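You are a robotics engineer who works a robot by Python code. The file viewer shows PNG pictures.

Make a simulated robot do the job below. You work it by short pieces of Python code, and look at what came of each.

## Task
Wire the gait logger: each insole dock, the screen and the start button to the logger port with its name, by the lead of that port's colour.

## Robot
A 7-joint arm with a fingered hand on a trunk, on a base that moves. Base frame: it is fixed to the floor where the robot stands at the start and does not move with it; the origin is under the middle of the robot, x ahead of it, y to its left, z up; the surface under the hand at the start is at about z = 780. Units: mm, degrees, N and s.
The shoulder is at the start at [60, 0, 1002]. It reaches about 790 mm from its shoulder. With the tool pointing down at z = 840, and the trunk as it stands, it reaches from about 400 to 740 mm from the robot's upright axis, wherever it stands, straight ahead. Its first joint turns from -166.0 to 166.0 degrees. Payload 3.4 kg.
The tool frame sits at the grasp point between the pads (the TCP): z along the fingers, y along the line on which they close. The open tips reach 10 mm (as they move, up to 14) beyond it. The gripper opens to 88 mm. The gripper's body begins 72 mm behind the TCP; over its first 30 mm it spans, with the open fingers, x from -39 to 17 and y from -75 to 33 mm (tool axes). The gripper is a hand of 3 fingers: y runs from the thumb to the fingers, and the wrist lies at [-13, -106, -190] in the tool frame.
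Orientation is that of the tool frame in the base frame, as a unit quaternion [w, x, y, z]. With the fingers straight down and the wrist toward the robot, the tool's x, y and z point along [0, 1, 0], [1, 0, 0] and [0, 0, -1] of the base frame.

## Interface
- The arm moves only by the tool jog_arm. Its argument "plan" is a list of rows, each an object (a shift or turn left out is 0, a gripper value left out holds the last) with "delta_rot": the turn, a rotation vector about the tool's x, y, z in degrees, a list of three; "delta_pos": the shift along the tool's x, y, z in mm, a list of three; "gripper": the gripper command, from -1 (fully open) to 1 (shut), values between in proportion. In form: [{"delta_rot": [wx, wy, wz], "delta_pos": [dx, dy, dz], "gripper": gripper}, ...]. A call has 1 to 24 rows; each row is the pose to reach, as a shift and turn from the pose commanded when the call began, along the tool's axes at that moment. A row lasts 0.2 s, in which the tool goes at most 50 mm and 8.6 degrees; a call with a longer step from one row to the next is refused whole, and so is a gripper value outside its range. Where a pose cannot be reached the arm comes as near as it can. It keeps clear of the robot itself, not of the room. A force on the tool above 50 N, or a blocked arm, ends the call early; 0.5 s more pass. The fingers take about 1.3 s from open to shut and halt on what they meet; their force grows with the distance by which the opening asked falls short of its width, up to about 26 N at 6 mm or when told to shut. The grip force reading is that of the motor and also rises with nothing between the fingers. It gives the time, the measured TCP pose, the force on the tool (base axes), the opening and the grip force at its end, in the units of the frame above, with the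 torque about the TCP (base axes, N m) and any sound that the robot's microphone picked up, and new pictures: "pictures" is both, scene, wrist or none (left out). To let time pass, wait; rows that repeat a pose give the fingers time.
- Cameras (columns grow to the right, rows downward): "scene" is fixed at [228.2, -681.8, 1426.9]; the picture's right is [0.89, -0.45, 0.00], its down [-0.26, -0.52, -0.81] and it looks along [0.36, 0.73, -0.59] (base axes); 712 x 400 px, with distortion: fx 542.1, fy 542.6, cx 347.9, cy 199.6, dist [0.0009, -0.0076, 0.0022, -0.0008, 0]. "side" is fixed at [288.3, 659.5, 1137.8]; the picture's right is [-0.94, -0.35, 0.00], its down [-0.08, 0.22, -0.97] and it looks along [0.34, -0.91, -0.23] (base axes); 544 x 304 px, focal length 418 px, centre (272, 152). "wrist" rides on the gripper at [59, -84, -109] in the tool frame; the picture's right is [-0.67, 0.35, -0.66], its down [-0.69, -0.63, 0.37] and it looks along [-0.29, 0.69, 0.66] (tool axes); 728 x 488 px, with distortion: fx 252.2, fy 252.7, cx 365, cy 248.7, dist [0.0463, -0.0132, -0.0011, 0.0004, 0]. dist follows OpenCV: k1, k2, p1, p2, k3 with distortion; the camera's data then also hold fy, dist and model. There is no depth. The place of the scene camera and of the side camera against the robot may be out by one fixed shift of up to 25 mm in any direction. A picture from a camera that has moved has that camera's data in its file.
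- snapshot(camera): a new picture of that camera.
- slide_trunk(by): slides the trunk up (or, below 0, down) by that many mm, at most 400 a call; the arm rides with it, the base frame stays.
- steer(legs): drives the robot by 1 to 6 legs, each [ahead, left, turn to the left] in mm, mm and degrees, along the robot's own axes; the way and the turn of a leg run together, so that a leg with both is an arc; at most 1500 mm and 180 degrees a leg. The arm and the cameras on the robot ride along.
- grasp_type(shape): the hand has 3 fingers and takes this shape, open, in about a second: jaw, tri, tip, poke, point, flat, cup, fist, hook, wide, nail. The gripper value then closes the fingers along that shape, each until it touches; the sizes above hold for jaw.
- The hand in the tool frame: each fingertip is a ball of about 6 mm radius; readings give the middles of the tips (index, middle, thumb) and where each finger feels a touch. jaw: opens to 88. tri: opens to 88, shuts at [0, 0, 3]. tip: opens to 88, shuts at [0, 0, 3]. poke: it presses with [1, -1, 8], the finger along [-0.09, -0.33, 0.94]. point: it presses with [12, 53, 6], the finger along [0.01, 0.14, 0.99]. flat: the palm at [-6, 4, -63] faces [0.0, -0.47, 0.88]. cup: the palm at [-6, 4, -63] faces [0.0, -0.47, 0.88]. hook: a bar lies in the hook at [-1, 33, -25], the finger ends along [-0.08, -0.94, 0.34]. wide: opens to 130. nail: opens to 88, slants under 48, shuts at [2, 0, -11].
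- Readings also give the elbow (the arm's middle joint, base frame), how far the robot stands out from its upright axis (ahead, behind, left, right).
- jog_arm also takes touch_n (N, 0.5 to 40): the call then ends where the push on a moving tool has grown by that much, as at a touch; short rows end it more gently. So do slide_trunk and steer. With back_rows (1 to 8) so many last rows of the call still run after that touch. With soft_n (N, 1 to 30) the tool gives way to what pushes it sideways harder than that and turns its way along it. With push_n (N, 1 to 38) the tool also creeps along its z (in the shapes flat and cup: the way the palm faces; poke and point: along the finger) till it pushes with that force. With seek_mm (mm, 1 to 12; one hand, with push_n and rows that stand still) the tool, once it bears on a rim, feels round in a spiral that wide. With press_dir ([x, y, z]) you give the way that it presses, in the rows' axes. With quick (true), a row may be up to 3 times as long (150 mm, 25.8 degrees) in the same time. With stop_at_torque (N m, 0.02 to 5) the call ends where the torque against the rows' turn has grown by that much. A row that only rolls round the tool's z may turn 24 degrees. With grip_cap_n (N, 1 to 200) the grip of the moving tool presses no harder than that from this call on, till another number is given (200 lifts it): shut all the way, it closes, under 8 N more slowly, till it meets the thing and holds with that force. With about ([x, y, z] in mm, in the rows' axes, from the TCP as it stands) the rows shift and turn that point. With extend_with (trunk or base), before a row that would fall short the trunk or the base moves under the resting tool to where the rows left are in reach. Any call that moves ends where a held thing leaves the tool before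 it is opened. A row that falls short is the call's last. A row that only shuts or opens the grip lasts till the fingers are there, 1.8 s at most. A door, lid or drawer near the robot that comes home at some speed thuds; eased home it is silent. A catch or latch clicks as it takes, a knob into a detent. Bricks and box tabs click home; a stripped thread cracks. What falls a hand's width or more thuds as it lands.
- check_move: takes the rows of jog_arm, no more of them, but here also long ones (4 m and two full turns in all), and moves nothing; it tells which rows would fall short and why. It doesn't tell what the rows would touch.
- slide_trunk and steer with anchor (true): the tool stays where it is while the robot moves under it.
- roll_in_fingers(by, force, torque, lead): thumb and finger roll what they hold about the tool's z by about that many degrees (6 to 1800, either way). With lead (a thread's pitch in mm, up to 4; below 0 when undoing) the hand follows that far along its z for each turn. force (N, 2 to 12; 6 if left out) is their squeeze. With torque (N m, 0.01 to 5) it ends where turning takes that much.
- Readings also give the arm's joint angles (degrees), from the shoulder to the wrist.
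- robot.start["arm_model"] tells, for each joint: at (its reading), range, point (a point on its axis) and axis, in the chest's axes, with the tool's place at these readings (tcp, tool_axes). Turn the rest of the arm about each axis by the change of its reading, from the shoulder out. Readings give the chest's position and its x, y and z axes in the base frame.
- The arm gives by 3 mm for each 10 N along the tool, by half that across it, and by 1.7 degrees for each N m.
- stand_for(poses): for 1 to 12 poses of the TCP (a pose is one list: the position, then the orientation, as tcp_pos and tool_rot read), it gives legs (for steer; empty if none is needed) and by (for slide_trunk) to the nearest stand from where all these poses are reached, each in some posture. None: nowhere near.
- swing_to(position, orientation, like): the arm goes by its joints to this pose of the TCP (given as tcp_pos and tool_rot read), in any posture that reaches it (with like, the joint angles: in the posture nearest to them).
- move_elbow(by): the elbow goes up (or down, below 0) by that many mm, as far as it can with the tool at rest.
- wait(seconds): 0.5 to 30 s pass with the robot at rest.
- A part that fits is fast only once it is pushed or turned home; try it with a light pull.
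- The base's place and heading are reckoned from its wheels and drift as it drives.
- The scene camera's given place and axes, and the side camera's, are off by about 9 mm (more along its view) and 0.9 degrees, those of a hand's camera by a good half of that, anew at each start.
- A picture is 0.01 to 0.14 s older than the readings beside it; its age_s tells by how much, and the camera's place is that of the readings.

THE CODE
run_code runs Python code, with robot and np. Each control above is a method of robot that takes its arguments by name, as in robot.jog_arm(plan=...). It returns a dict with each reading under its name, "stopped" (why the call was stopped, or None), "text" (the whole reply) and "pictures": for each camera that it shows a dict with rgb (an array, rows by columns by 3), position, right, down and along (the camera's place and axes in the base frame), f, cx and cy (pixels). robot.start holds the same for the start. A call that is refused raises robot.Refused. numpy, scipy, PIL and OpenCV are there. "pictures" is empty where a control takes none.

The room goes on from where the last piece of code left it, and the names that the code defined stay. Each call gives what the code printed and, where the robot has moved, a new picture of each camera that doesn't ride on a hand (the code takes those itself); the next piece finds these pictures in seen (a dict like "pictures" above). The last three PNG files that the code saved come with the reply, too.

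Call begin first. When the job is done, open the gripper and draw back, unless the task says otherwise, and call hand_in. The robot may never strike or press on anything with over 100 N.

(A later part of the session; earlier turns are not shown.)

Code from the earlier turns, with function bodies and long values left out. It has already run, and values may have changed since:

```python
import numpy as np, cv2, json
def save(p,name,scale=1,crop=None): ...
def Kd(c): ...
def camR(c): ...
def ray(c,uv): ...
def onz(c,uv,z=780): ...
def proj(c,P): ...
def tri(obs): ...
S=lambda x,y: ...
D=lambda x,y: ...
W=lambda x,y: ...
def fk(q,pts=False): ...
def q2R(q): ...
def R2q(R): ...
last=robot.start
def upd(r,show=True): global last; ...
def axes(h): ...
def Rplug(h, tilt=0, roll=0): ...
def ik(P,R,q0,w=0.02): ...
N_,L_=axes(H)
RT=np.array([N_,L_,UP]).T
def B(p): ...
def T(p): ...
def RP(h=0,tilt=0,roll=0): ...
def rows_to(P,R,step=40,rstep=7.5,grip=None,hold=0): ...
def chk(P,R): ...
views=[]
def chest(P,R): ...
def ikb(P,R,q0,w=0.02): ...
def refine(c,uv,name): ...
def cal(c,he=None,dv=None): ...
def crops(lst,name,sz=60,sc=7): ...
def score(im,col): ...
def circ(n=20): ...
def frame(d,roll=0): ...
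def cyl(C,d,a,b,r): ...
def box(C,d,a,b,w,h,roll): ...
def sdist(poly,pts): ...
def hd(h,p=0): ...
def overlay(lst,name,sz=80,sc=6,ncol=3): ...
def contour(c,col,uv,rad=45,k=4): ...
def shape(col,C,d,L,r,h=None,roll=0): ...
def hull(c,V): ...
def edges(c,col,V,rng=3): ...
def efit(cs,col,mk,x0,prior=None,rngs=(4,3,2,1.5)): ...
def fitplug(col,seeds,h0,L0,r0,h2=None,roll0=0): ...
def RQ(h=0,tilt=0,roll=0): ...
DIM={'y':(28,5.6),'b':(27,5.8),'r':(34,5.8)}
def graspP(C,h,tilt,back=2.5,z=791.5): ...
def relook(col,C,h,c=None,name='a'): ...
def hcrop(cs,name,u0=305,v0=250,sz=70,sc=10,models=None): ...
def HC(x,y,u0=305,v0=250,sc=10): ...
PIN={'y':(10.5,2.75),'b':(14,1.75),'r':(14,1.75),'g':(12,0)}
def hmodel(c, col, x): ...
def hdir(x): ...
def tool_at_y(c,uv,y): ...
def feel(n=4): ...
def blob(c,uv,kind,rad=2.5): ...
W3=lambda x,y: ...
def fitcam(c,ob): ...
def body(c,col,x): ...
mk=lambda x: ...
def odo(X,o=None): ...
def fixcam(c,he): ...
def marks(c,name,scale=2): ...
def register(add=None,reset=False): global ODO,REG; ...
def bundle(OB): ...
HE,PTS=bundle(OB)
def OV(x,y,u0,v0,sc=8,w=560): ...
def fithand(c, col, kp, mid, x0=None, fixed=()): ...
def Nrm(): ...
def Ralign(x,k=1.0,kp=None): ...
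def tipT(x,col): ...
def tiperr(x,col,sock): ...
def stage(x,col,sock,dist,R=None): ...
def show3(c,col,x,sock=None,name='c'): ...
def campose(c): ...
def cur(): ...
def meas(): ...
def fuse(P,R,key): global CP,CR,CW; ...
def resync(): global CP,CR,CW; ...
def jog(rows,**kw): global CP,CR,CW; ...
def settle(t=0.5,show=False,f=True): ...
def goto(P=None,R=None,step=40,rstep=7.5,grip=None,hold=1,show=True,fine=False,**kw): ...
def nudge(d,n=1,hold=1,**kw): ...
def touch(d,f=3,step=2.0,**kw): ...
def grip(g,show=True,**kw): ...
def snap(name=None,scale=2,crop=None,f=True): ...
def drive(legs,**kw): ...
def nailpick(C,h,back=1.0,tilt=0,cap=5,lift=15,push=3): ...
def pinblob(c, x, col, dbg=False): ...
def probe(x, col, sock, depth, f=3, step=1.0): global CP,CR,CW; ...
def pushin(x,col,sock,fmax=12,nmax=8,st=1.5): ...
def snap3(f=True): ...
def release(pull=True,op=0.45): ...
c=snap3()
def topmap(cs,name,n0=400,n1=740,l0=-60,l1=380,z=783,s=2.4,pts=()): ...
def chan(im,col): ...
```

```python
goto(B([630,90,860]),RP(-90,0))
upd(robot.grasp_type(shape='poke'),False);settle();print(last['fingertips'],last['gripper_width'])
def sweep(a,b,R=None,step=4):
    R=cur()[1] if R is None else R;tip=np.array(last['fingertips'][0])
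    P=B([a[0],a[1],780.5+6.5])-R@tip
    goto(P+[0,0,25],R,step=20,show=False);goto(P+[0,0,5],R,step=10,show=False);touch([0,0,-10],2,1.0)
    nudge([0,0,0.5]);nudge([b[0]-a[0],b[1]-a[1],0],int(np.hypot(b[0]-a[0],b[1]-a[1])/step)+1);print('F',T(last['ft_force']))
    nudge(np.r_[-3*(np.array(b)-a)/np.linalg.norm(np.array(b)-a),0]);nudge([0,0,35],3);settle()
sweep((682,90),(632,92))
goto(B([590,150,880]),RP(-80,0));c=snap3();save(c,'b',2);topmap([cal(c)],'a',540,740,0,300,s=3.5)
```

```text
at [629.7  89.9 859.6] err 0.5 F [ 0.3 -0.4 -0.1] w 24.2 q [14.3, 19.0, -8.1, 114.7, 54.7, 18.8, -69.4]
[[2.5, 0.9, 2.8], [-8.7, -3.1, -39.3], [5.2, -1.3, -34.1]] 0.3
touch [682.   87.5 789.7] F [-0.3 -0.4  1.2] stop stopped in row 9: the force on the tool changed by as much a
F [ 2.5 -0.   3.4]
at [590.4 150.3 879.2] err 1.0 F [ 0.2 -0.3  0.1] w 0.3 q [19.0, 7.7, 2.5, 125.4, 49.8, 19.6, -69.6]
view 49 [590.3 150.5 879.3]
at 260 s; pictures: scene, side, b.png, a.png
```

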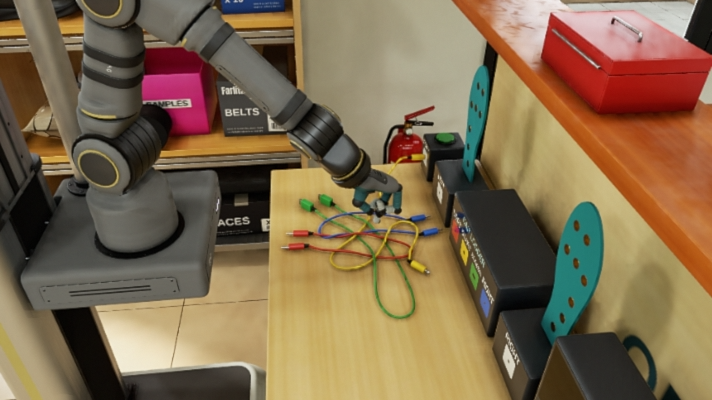

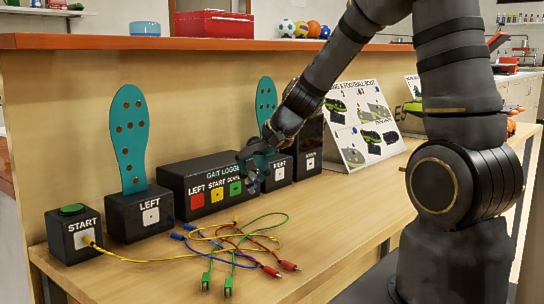

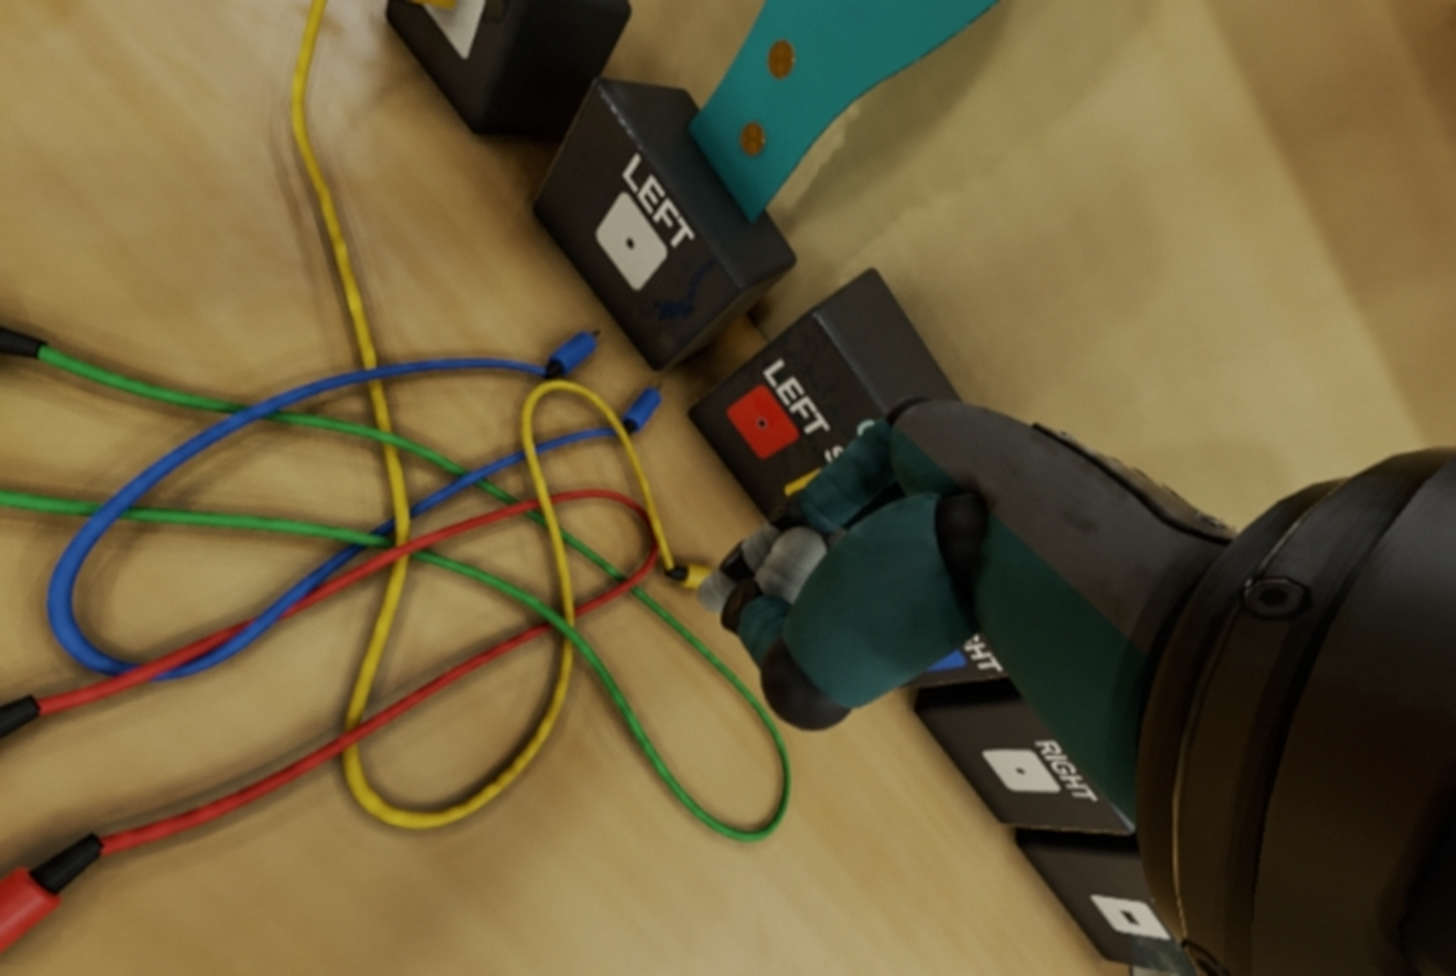

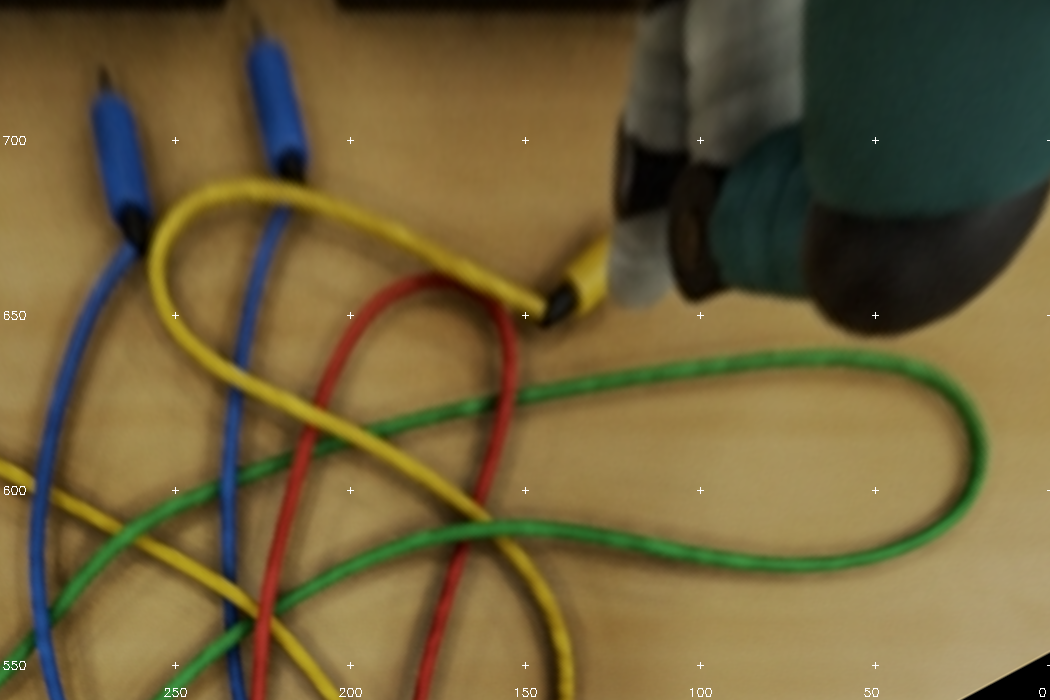

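```python
upd(robot.grasp_type(shape='nail'),False);grip(0.52,grip_cap_n=5)
goto(B([600,150,860]),RP(-70,0));c=snap()
def findplug(col,cs,nl,h,name='a',sz=70):
    L,r=DIM[col][:2];cs=[cal(c) for c in cs];C=B([nl[0],nl[1],0]);zc=780.6+r
    mk=lambda x:shape(col,np.array([x[0],x[1],zc]),hd(x[2]),L,r)
    x,m=efit(cs,col,mk,[C[0],C[1],h],rngs=(6,4,3,2,1.5));C=np.array([x[0],x[1],zc]);print('plug',T(C),round(x[2],1),round(m,2))
    overlay([(c,[mk(x),C+hd(x[2])*(L/2+PIN[col][0])],C) for c in cs],name,sz,560//sz);return C,x[2]
C,h=findplug('y',[views[47],c],(661,124),-48)
```

```text
grip 22.1 0.0 None
at [600.4 149.7 859.7] err 0.6 F [-0.3 -0.  -0.2] w 21.8 q [23.4, 14.6, 5.0, 120.7, 56.4, 25.0, -86.8]
view 50 [600.9 149.7 859.4]
plug [663.  124.5 786.2] -52.3 0.53
at 265 s; pictures: scene, side, a.png
```

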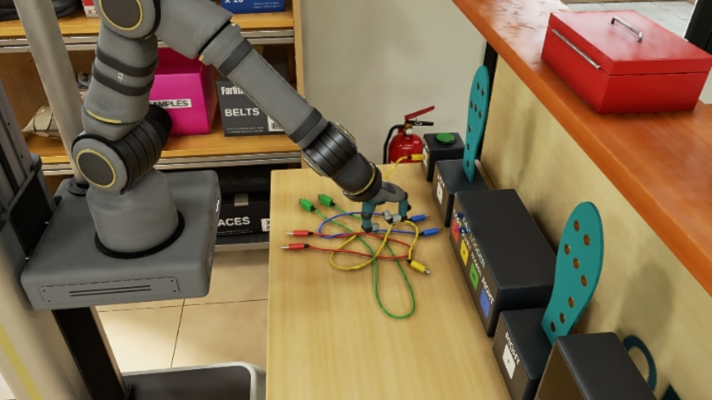

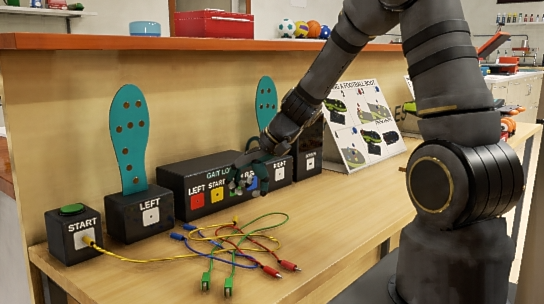

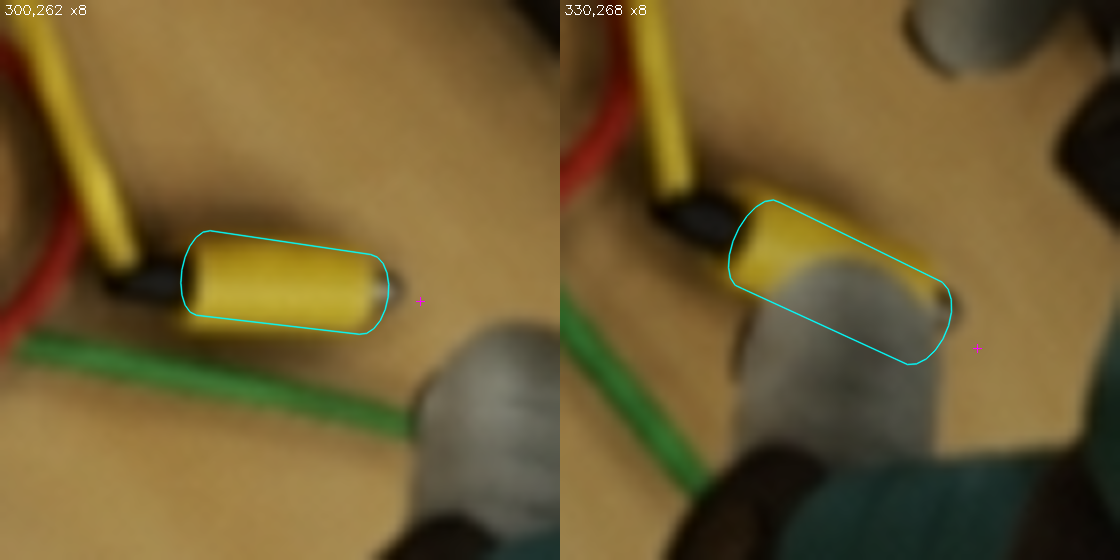

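```python
C=B([661.8,125.3,786.2])
goto(C+[0,0,25],RQ(132,0),step=20)
nailpick(C,132,back=0,lift=10);grip(1,grip_cap_n=10)
goto(B([672,75,787]),RQ(185,0),step=6,rstep=4);print(last.get('touch'))
def laydown(op=0.5):
    touch([0,0,-16],1.5,1.0);nudge([0,0,0.8]);grip(op);nudge([0,0,30],3);settle()
laydown()
goto(B([640,70,870]),RP(-70,0));goto(B([640,80,850]),RQ(60,0));c=snap3();marks(c,'b');topmap([cal(c)],'a',540,740,0,300,s=3.5)
```

```text
at [661.5 125.5 810.8] err 0.6 F [ 0.3 -0.1  0.1] w 21.8 q [24.6, 38.2, 3.1, 94.5, 50.6, 41.6, -101.3]
at [663.2 123.4 782. ] err 0.6 F [-0.4 -0.1  0. ] w 21.8 q [25.8, 42.9, 4.3, 92.9, 52.0, 39.3, -104.6]
touch [663.  122.9 776.4] F [0.8 0.4 1.8] stop stopped in row 9: the force on the tool changed by as much a
[664.4 123.6 775.7] [[1.8, 15.9, -11.0], [-7.0, -3.6, -40.2], [1.4, -17.0, -11.8]] [[4.7, 12.8, -5.4], None, None]
[664.6 123.4 775.3] [[3.1, 7.6, -11.0], [-6.5, -3.3, -46.9], [2.5, -11.5, -12.8]] [[3.6, 7.1, -8.4], None, [1.5, -8.1, -11.0]] 8.4
at [663.8 122.7 784.4] err 1.4 F [ 0.3 -0.1 -0.4] w 8.1 q [26.0, 42.6, 4.5, 92.9, 51.6, 39.8, -104.6]
[[3.1, 7.6, -11.0], [-6.5, -3.3, -46.9], [2.5, -11.5, -12.8]] [[3.4, 5.1, -11.3], None, [1.8, -8.1, -12.3]]
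grip 6.7 10.0 None
at [671.5  75.  786.6] err 0.7 F [ 0.2  0.2 -0.3] w 6.6 q [27.0, 72.2, 4.5, 37.8, 27.5, 89.8, -124.3]
[[4.8, 4.1, -11.3], None, [3.2, -7.4, -12.1]]
touch [671.3  75.5 775.1] F [ 0.6  0.1 -0.4] stop stopped in row 13: the force on the tool changed by as much 
grip 23.4 0.0 None
at [640.1  70.2 869.8] err 0.3 F [-0.1 -0.2 -0.1] w 23.0 q [28.1, 25.3, 0.4, 102.6, 48.9, 35.8, -84.2]
at [640.1  80.  849.8] err 0.2 F [-0.1  0.3 -0.1] w 23.0 q [-24.1, 27.3, -43.4, 113.5, 31.2, 12.0, -8.5]
view 51 [640.   80.  849.7]
{'Lblu': [813.0, 452.0], 'Lgrn': [728.0, 409.0], 'Lred': [442.0, 263.0], 'Lyel': [611.0, 350.0], 'R1': [1011.0, 398.0], 'R2': [1076.0, 378.0], 'R3': [1156.0, 347.0], 'R4': [1280.0, 232.0], 'R5': [1289.0, 265.0], 'R6': [1280.0, 300.0], 'R8': [1430.0, 203.0], 'RIGHT': [924.0, 508.0], 'SCREEN': [1020.0, 555.0]}
at 293 s; pictures: scene, side, b.png, a.png
```

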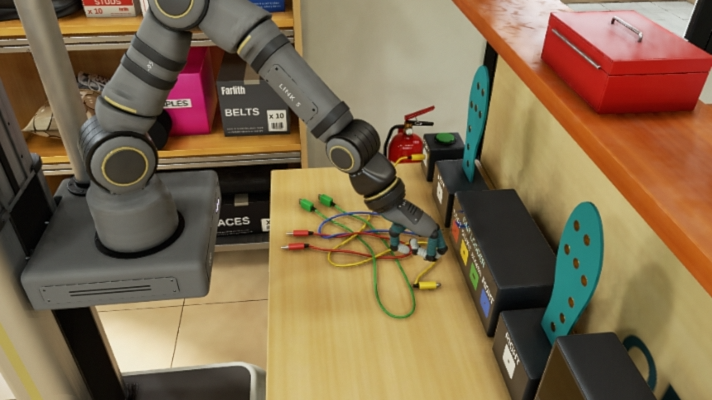

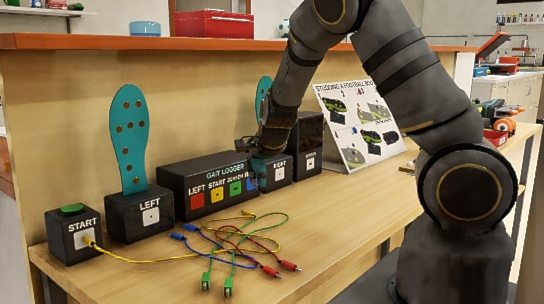

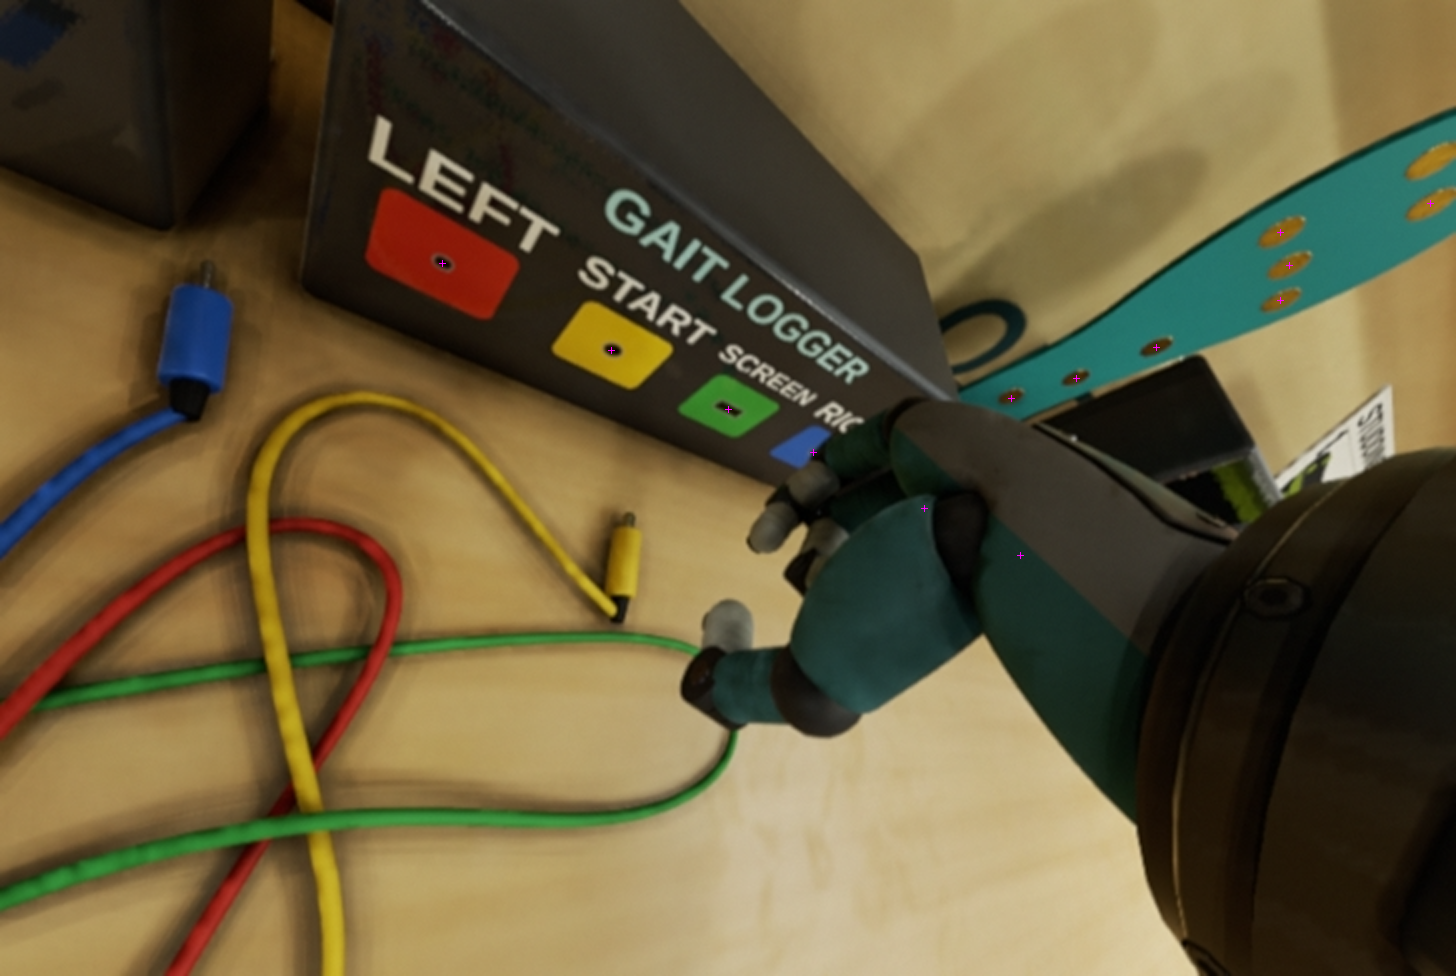

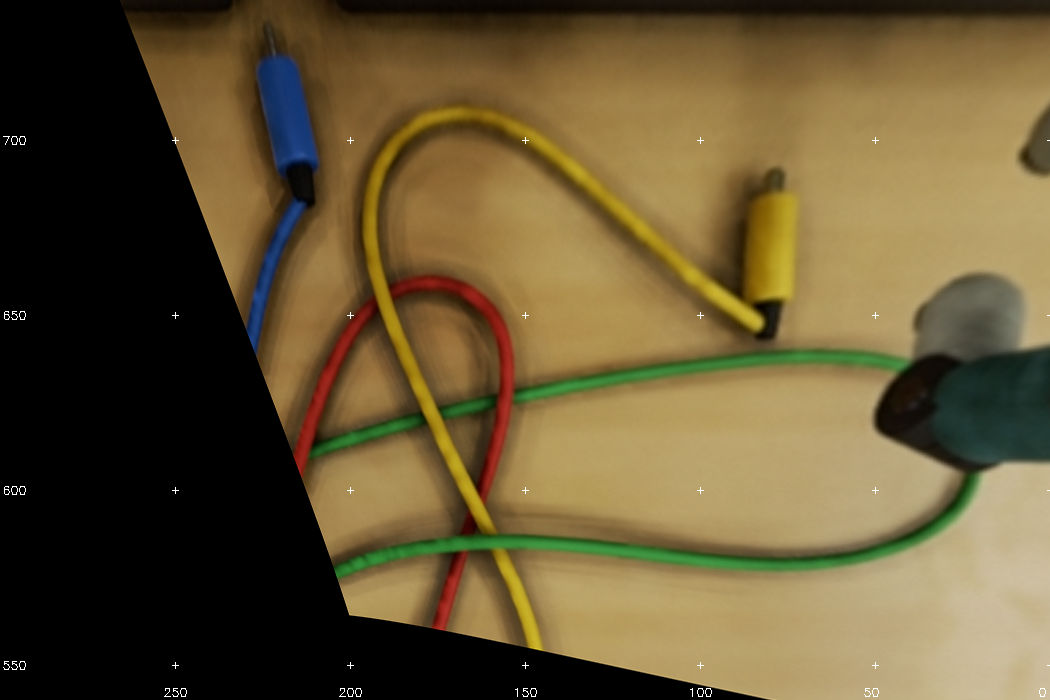

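```python
def onn(c,uv,n):
    o,v=ray(cal(c),uv);return T(o+v*(n-o@N_)/(v@N_))
print('logger top',onn(views[51],W(680,192),736),'dock top',onn(views[47],W(680,305),736),onn(views[47],W(515,97),736),'insole edge',[onn(views[47],W(*u),783) for u in[(695,230),(745,155),(790,105),(860,55)]])
print('screen top',onn(views[4],W(1068,742),734),onn(views[4],W(1140,965),734),'R insole',[onn(views[51],W(*u),779) for u in[(960,388),(1080,330),(1200,240)]])
register((51,dict(Lred=(443,264),Lyel=(612,350),Lgrn=(728,409),R1=(1012,398),R3=(1156,347),R4=(1282,232))))
goto(B([640,110,860]),RP(-90,0))
upd(robot.grasp_type(shape='poke'),False);settle()
sweep((693,118),(648,120))
upd(robot.grasp_type(shape='nail'),False);grip(0.52,grip_cap_n=5)
goto(B([645,70,835]),RQ(30,0));c=snap3();topmap([cal(c)],'a',540,740,0,300,s=3.5)
```

```text
logger top [736.  128.1 889.5] dock top [736.  235.1 862. ] [736.  345.5 862.8] insole edge [array([783. , 261.9, 868.9]), array([783. , 265.9, 913.6]), array([783. , 264.2, 941.9]), array([783. , 255.3, 973.4])]
screen top [ 734.  -198.7  968.3] [ 734.  -318.1  966.2] R insole [array([779. , -77.1, 877.1]), array([779. , -81.8, 935.9]), array([779. , -65.2, 984.4])]
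ODO [1.09, 2.91, 0.01] res [0.6, 0.1, 0.1, -0.2, -0.7, -0.0, 0.3, 0.5, 0.7, 0.5, -0.3, -0.3, -0.3, 0.3, -0.1, 0.0, -0.2, -0.2, 0.3, -0.1, 0.2, -0.4, -0.3, 0.2, -0.5, 0.1, -0.1, 0.5, -0.3, -0.1, -0.1, 0.0, -0.8, -0.0]
at [639.7 109.9 859.9] err 0.4 F [-0.2 -0.1  0. ] w 23.0 q [20.0, 19.2, 1.8, 114.1, 44.7, 15.2, -58.6]
touch [692.7 115.8 789.6] F [ 0.2 -0.6  1.3] stop stopped in row 8: the force on the tool changed by as much a
F [-0.1 -0.4  0.2]
grip 20.6 0.0 None
at [644.7  69.8 834.8] err 0.4 F [-0.2  0.3  0.1] w 20.6 q [-45.5, 56.2, -70.6, 105.8, 44.3, 29.7, 23.4]
view 52 [644.6  69.7 834.6]
at 314 s; pictures: scene, side, a.png
```

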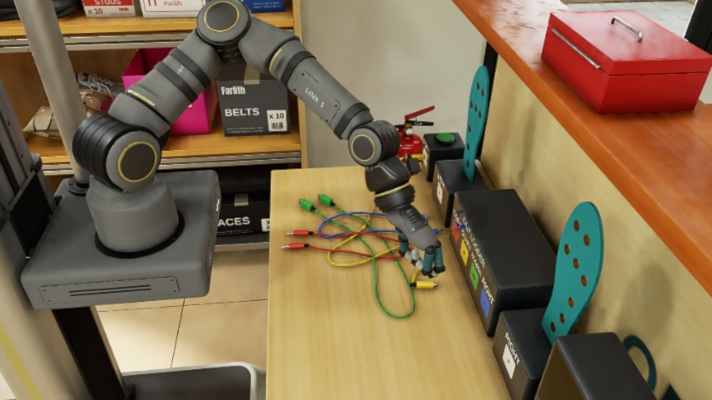

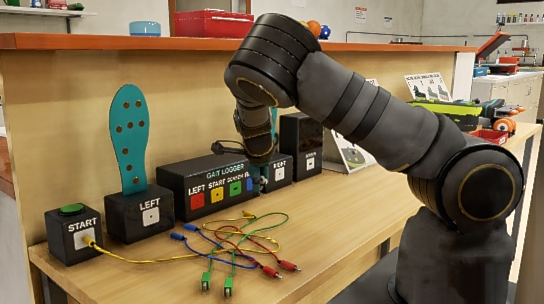

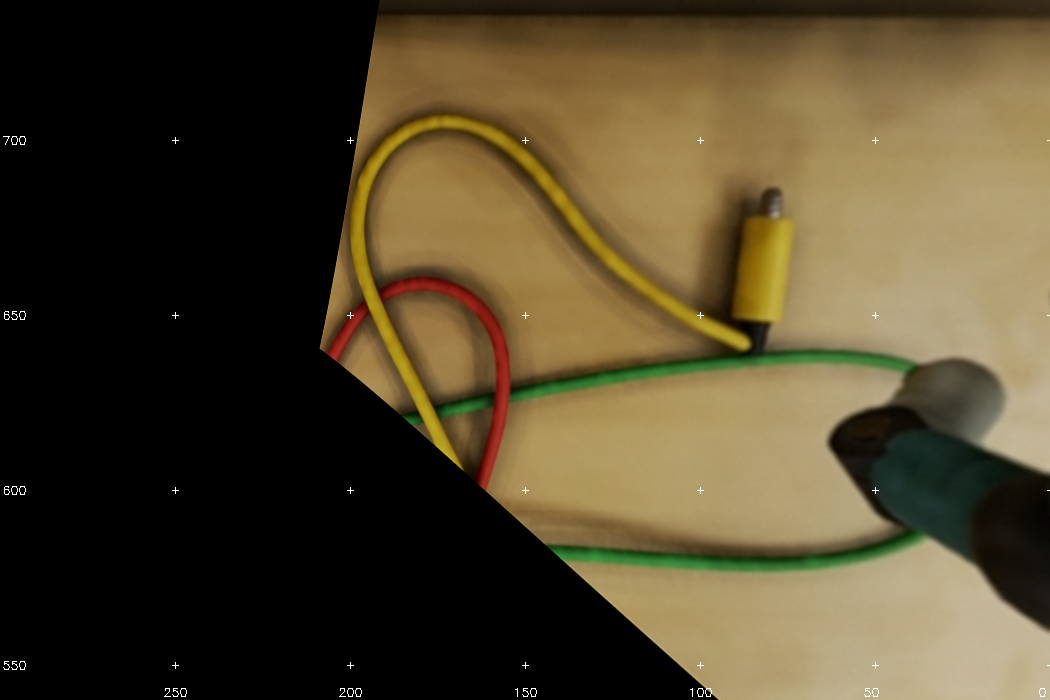

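```python
print('wall',T(onz(cal(views[7]),W(548,197),780.5)),T(onz(cal(views[8]),W(455,272),780.5)))
C,h=findplug('y',[views[51],c],(663,83),-3)
R=RQ(h+3,12);goto(C+[0,0,25],R,step=20);print(last['stands out'],T(last['chest position']))
nailpick(C,h+3,back=4,tilt=12,lift=10,cap=6);grip(1,grip_cap_n=14)
goto(B([665,105,815]),RQ(0,10),step=8)
tp,ts=feel(3);c=snap3();x=np.array([21,-1.5,-8,0,10.]);show3(c,'y',x,'Lyel')
```

```text
wall [878.1 346.1 780.5] [874.  213.8 780.5]
plug [661.9  83.7 786.2] -8.8 0.45
at [661.3  83.7 811.8] err 0.9 F [-0.2  0.3 -0.2] w 20.6 q [-48.8, 76.1, -78.0, 95.8, 47.4, 48.2, 70.4]
[596.0, 278.0, 281.0, 268.0] [ 122.7  208.8 1001.4]
at [658.7  83.7 782.5] err 0.6 F [0.2 0.2 0.1] w 20.6 q [-47.9, 78.4, -74.9, 95.5, 48.8, 45.5, 71.8]
touch [657.5  83.4 774.7] F [ 0.1 -0.5  0.6] stop stopped in row 9: the force on the tool changed by as much a
[657.7  83.5 774.8] [[2.0, 16.5, -10.0], [-7.7, -2.7, -38.9], [1.6, -17.5, -10.4]] [None, None, [-1.8, -12.1, -5.0]]
[657.4  83.  775.5] [[3.0, 7.8, -11.1], [-8.5, -3.1, -41.9], [1.7, -13.3, -12.2]] [[2.8, 4.3, -10.6], None, [1.9, -7.9, -9.9]] 8.2
at [657.9  82.8 784.6] err 1.1 F [-0.1 -0.4 -0.5] w 6.5 q [-47.9, 78.1, -74.7, 95.9, 48.5, 45.2, 71.7]
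[[3.2, 6.9, -10.3], [-7.4, -2.3, -45.9], [2.2, -13.2, -11.0]] [[2.0, 3.4, -10.1], None, [1.7, -9.1, -10.6]]
grip 5.2 6.7 None
at [665.  104.7 814.5] err 0.6 F [-0.2 -0.3 -0.1] w 5.3 q [-50.5, 74.0, -76.8, 95.7, 45.3, 47.2, 67.2]
tips [[3.6, 7.1, -10.6], [-8.5, -2.6, -49.2], [1.5, -13.6, -12.1]] touch [[3.2, 3.2, -9.8], [nan, nan, nan], [2.9, -7.7, -11.0]] w 5.3 gf 6.3
view 53 [664.7 104.7 814.3]
at 329 s; pictures: scene, side, a.png, c.png
```

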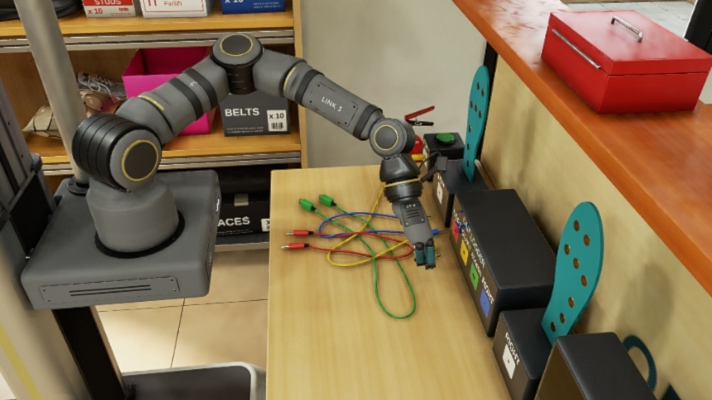

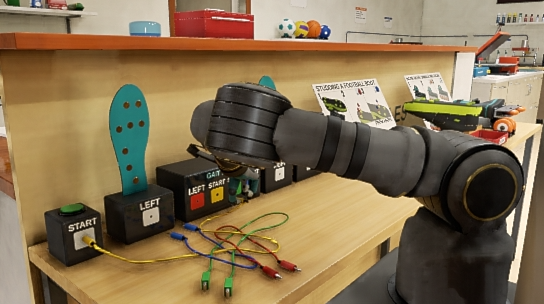

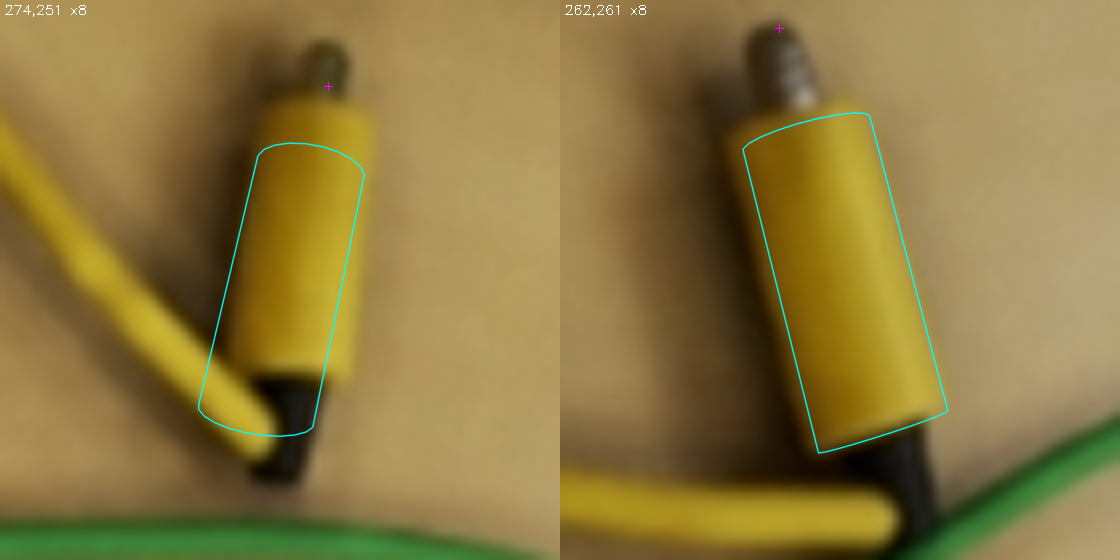

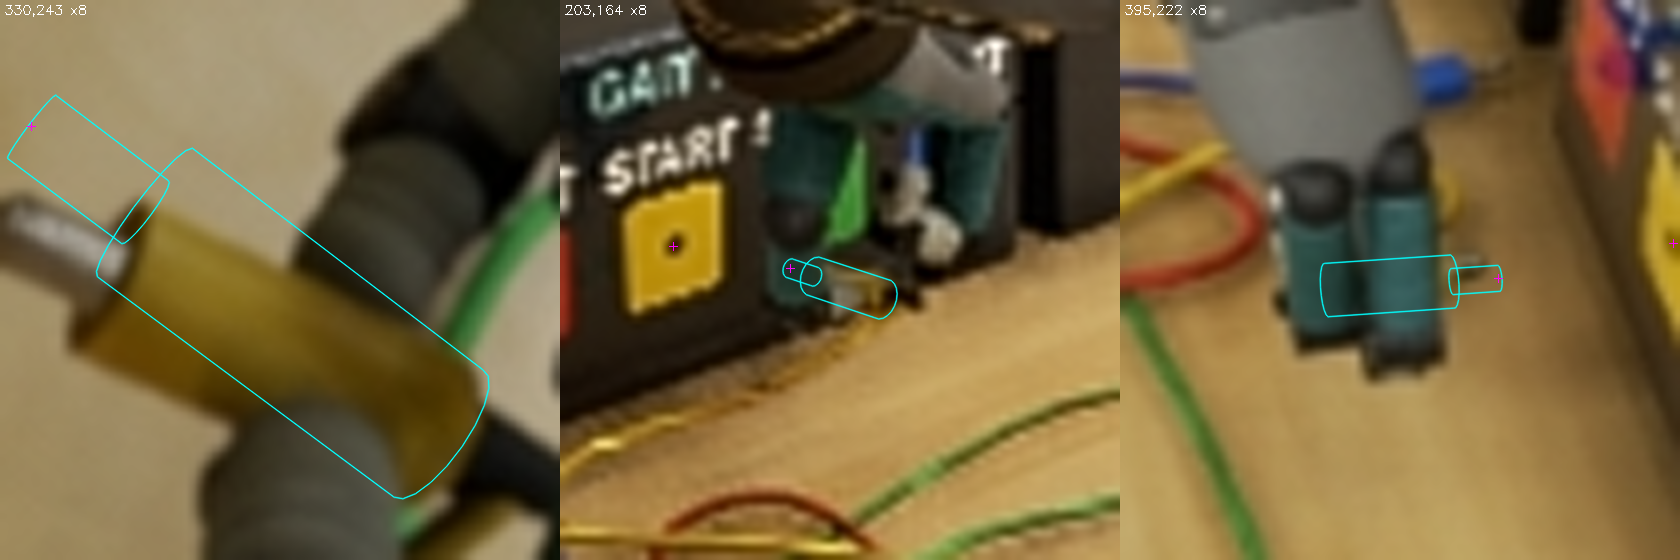

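```python
kp=[(10,OV(12,222,330,243),.5),(0,OV(108,272,330,243),.6),(-27,OV(440,430,330,243),.8)]
fx=[('side',-32,OV(888,295,203,164)),('scene',7,OV(1468,260,395,222))]
x=fithand(c,'y',kp,np.array([3.0,-2.3,-10.4]),x0=[20,-5,-8,-10,10],fixed=fx)
grip(1,grip_cap_n=13);feel(2)
def show3(c,col,x,sock=None,name='c'):
    ex=[] if sock is None else [PTS[sock]]
    overlay([(cc,hmodel(c,col,x)+ex,c['P']+c['R']@[12,-2,-8]) for cc in(cal(c),c['side'],c['scene'])],name,70,8)
c=snap3();show3(c,'y',x,'Lyel')
```

```text
pose [ 19.6  -6.6  -7.6 -13.8   8.8] tip [29.2 -8.9 -6.1] res [-3.2 -1.4  3.8  1.1  0.1 -0.2  2.6  1.8  0.2 -0.  -0.6  0.3 -2.3  0.9]
grip 5.3 6.4 None
tips [[3.6, 7.1, -10.6], [-8.5, -2.6, -49.2], [1.5, -13.6, -12.1]] touch [[2.7, 3.3, -10.1], [nan, nan, nan], [3.1, -8.4, -11.2]] w 5.3 gf 5.6
view 54 [664.7 104.7 814.3]
at 331 s; pictures: scene, side, c.png
```

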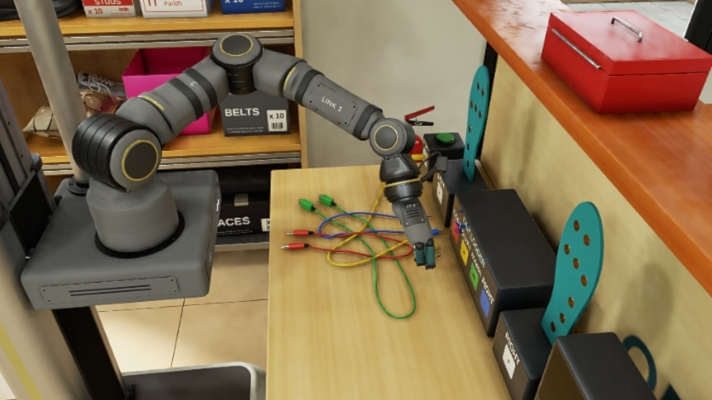

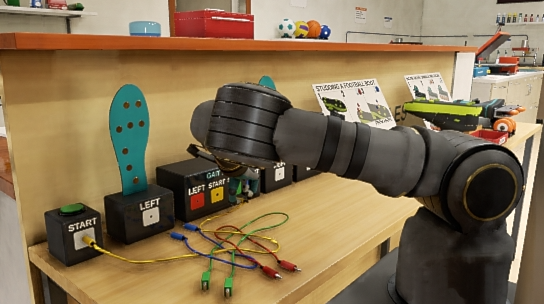

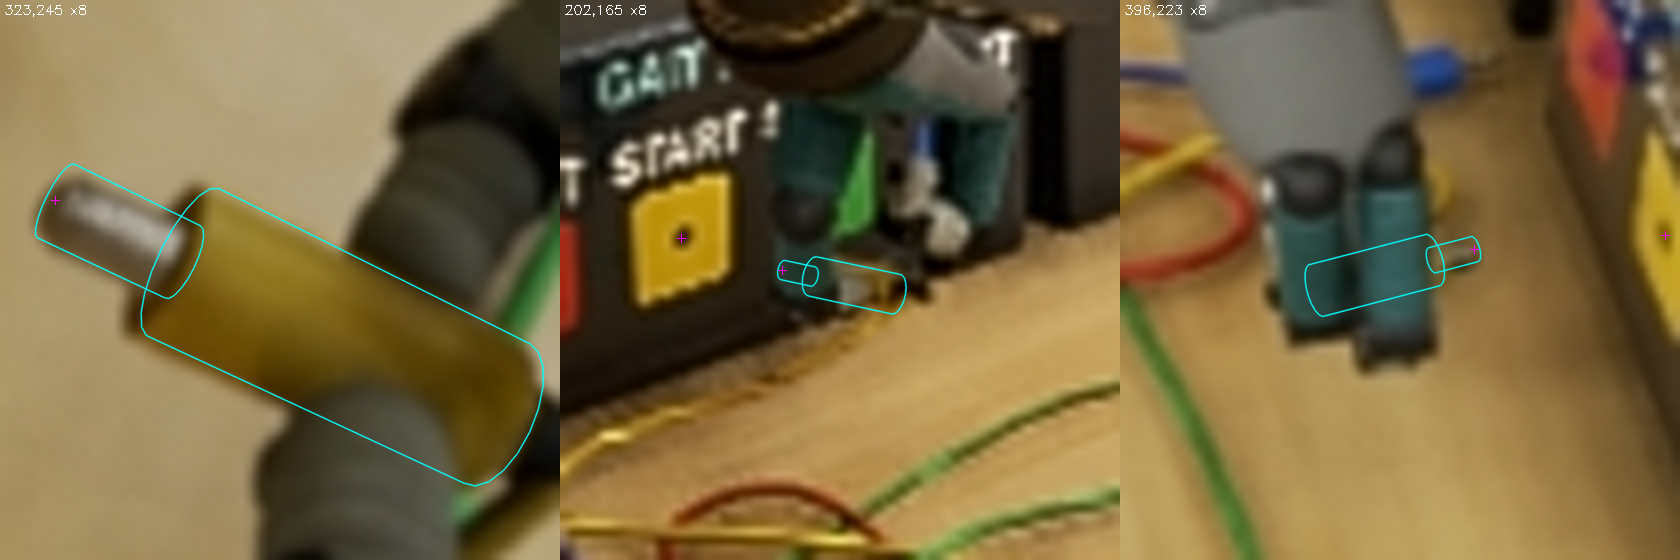

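```python
DIM['y']=(28.5,5.6);PIN['y']=(9.5,2.75)
kp=[(9.5,OV(55,197,323,245),.4),(0,OV(166,256,323,245),.5),(-28.5,OV(508,415,323,245),.8)]
x=fithand(c,'y',kp,np.array([3.0,-2.4,-10.5]),x0=x,fixed=[('scene',7,OV(1462,252,396,223))])
print(pinblob(c,x,'y'))
stage(x,'y','Lyel',26,Ralign(x,.7,1.0))
tp,ts=feel(2);c=snap3();print(pinblob(c,x,'y'));show3(c,'y',x,'Lyel')
```

```text
pose [ 20.3  -6.5  -7.3 -13.1   9.6] tip [29.4 -8.6 -5.7] res [-1.  -0.1  1.7 -0.2 -0.3  0.3  0.5  0.2 -0.2  0.3 -2.2  1. ]
(np.float64(1.6657253844536073), np.float64(-0.8755792905677389), array([-0.9, -0.4]))
tip-hole [-25.6   0.3   0.1] axis yaw,pitch [ 3.7 -0.2]
tips [[3.6, 7.1, -10.6], [-8.5, -2.6, -49.2], [1.5, -13.6, -12.1]] touch [[2.6, 3.2, -9.4], [nan, nan, nan], [2.4, -8.0, -11.0]] w 5.2 gf 5.6
view 55 [679.8 110.5 814.6]
(np.float64(1.398448050539358), np.float64(-0.8101476705123858), array([-0.9, -0.4]))
at 335 s; pictures: scene, side, c.png
```

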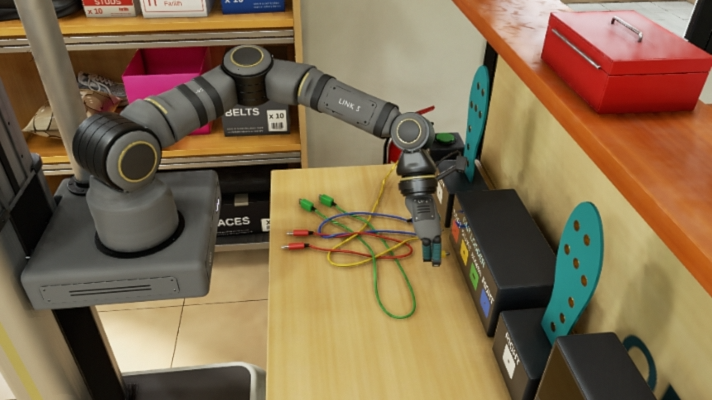

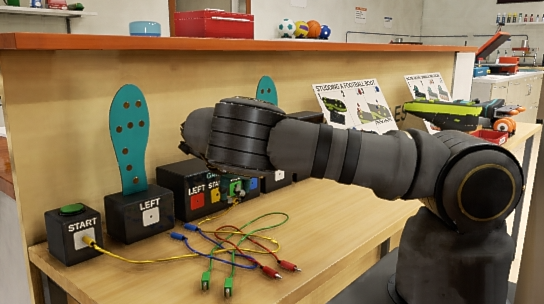

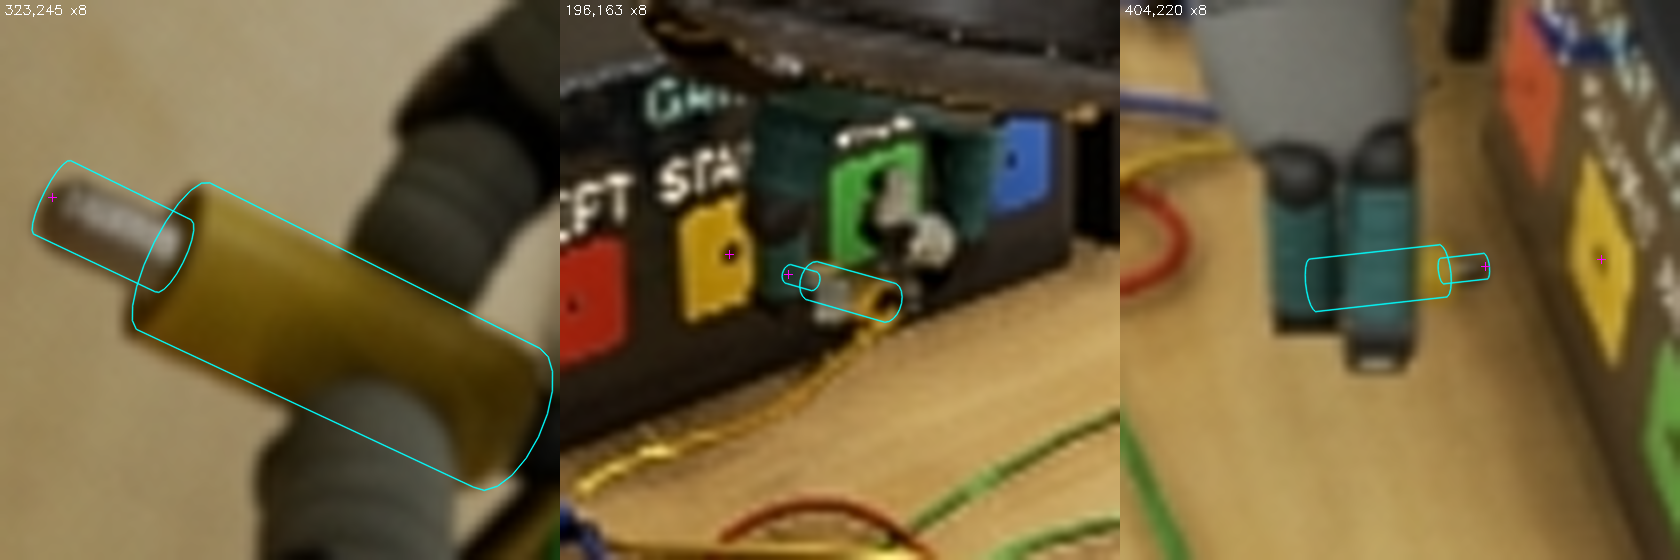

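```python
nudge(T(Nrm()*21)+[0,0.2,0.3],3)
r=probe(x,'y','Lyel',11)
c=snap3();show3(c,'y',x,'Lyel','b')
```

```text
touch [708.2 111.  814.7] F [-1.3  0.4  0.5] stop stopped in row 11: the force on the tool changed by as much 
tip depth [3.  0.9 0.2] F [-0.9  0.4  0.1] [[2.9, 6.6, -10.0], [-8.3, -0.8, -49.9], [1.4, -12.4, -11.5]] [[1.7, 4.3, -10.1], None, [2.2, -8.8, -10.9]] 5.3
view 56 [708.1 110.8 814.7]
at 339 s; pictures: scene, side, b.png
```

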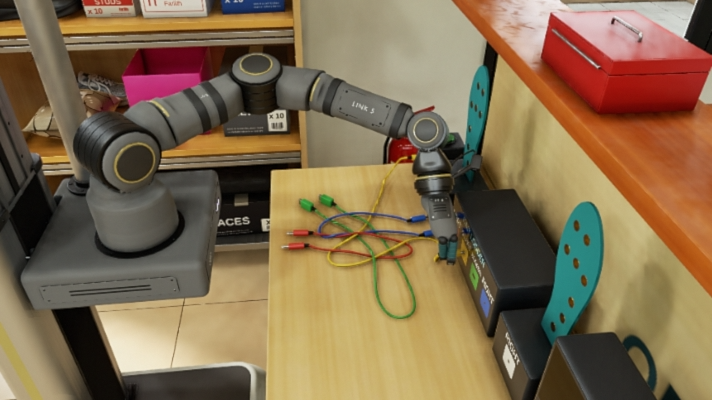

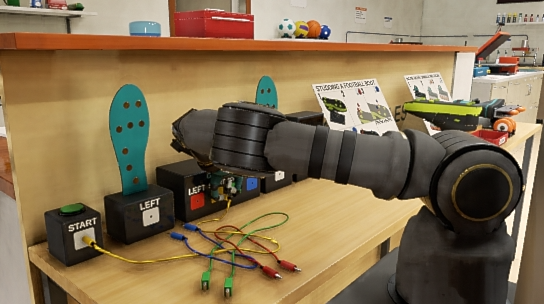

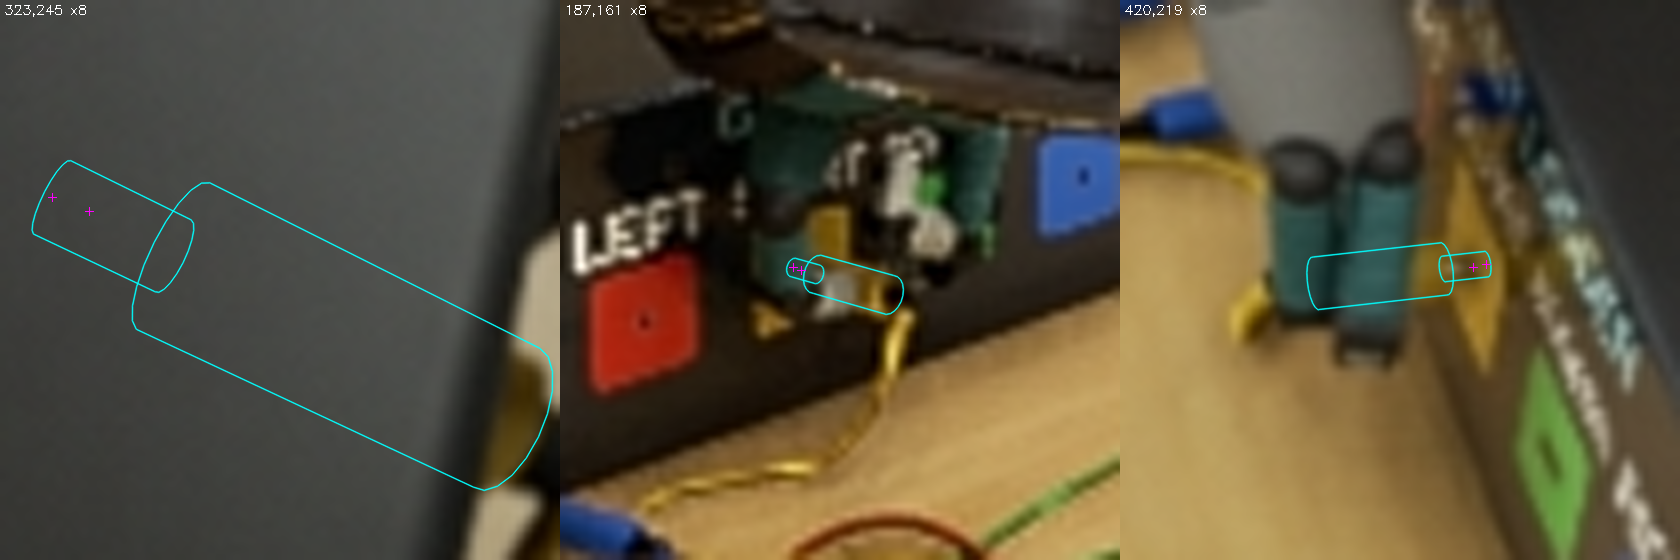

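```python
def gerr(sock,mid):
    P,R=cur();e=T(P+R@np.array(mid)-PTS[sock]);print('grasp-axis',e);return e
e=gerr('Lyel',[2.5,-2.3,-10.5]);nudge([0,-e[1],-e[2]])
grip(1,grip_cap_n=20)
pushin(x,'y','Lyel',6,4,1.2)
c=snap3(False);show3(c,'y',x,'Lyel','b');print(last['text'])
```

```text
grasp-axis [-25.2  -1.2   0.5]
grip 4.9 9.3 None
depth [3.5 1.8 0. ] cmd 4.0 F [-2.4 -1.1  0.2] [2.9, 6.6, -10.0] [1.1, -10.7, -11.6] 4.5 []
depth [ 3.3  2.  -0.9] cmd 5.2 F [-3.8 -1.5  0.2] [2.9, 6.6, -10.0] [-0.7, -10.7, -11.8] 4.4 []
depth [ 4.9  1.3 -0.7] cmd 6.4 F [-5.7 -1.7 -0.2] [2.9, 6.6, -10.0] [-0.7, -10.7, -11.8] 4.4 []
depth [ 4.9  1.3 -0.7] cmd 7.6 F [-6.1 -2.1 -0.2] [2.9, 6.6, -10.0] [-0.7, -10.7, -11.8] 4.4 []
view 57 [710.  111.9 813.7]
time_s: 344.6
tcp_pos: [703.5, -147.6, 813.8]
tool_rot: [0.016, 0.962, -0.26, 0.082]
ft_force: [-6.1, 1.0, 0.2]
mean force: [-6.71, 0.79, -0.03]
torque: [0.01, -0.08, -0.01]
gripper_width: 4.4
finger_force: 20.6
shape: nail
fingertips: [[2.9, 6.6, -10.0], [-7.1, -2.7, -48.9], [1.3, -10.8, -12.2]]
touch: [[2.7, 3.4, -10.2], -, [1.2, -6.8, -11.7]]
joint angles: [-39.7, 80.1, -77.5, 72.8, 42.3, 62.7, 82.9]
elbow: [500.1, 181.7, 1041.6]
trunk travel left (down, up): [-476.0, 114.0]
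robot x, y, heading: [190.9, 150.5, -20.6]
stands out: [659.0, 278.0, 281.0, 268.0]
chest position: [188.2, 151.6, 1001.4]
chest axes: [[0.9365, -0.3508, 0.0006], [0.3508, 0.9365, -0.0006], [-0.0004, 0.0008, 1.0]]
at 345 s; pictures: scene, side, b.png
```

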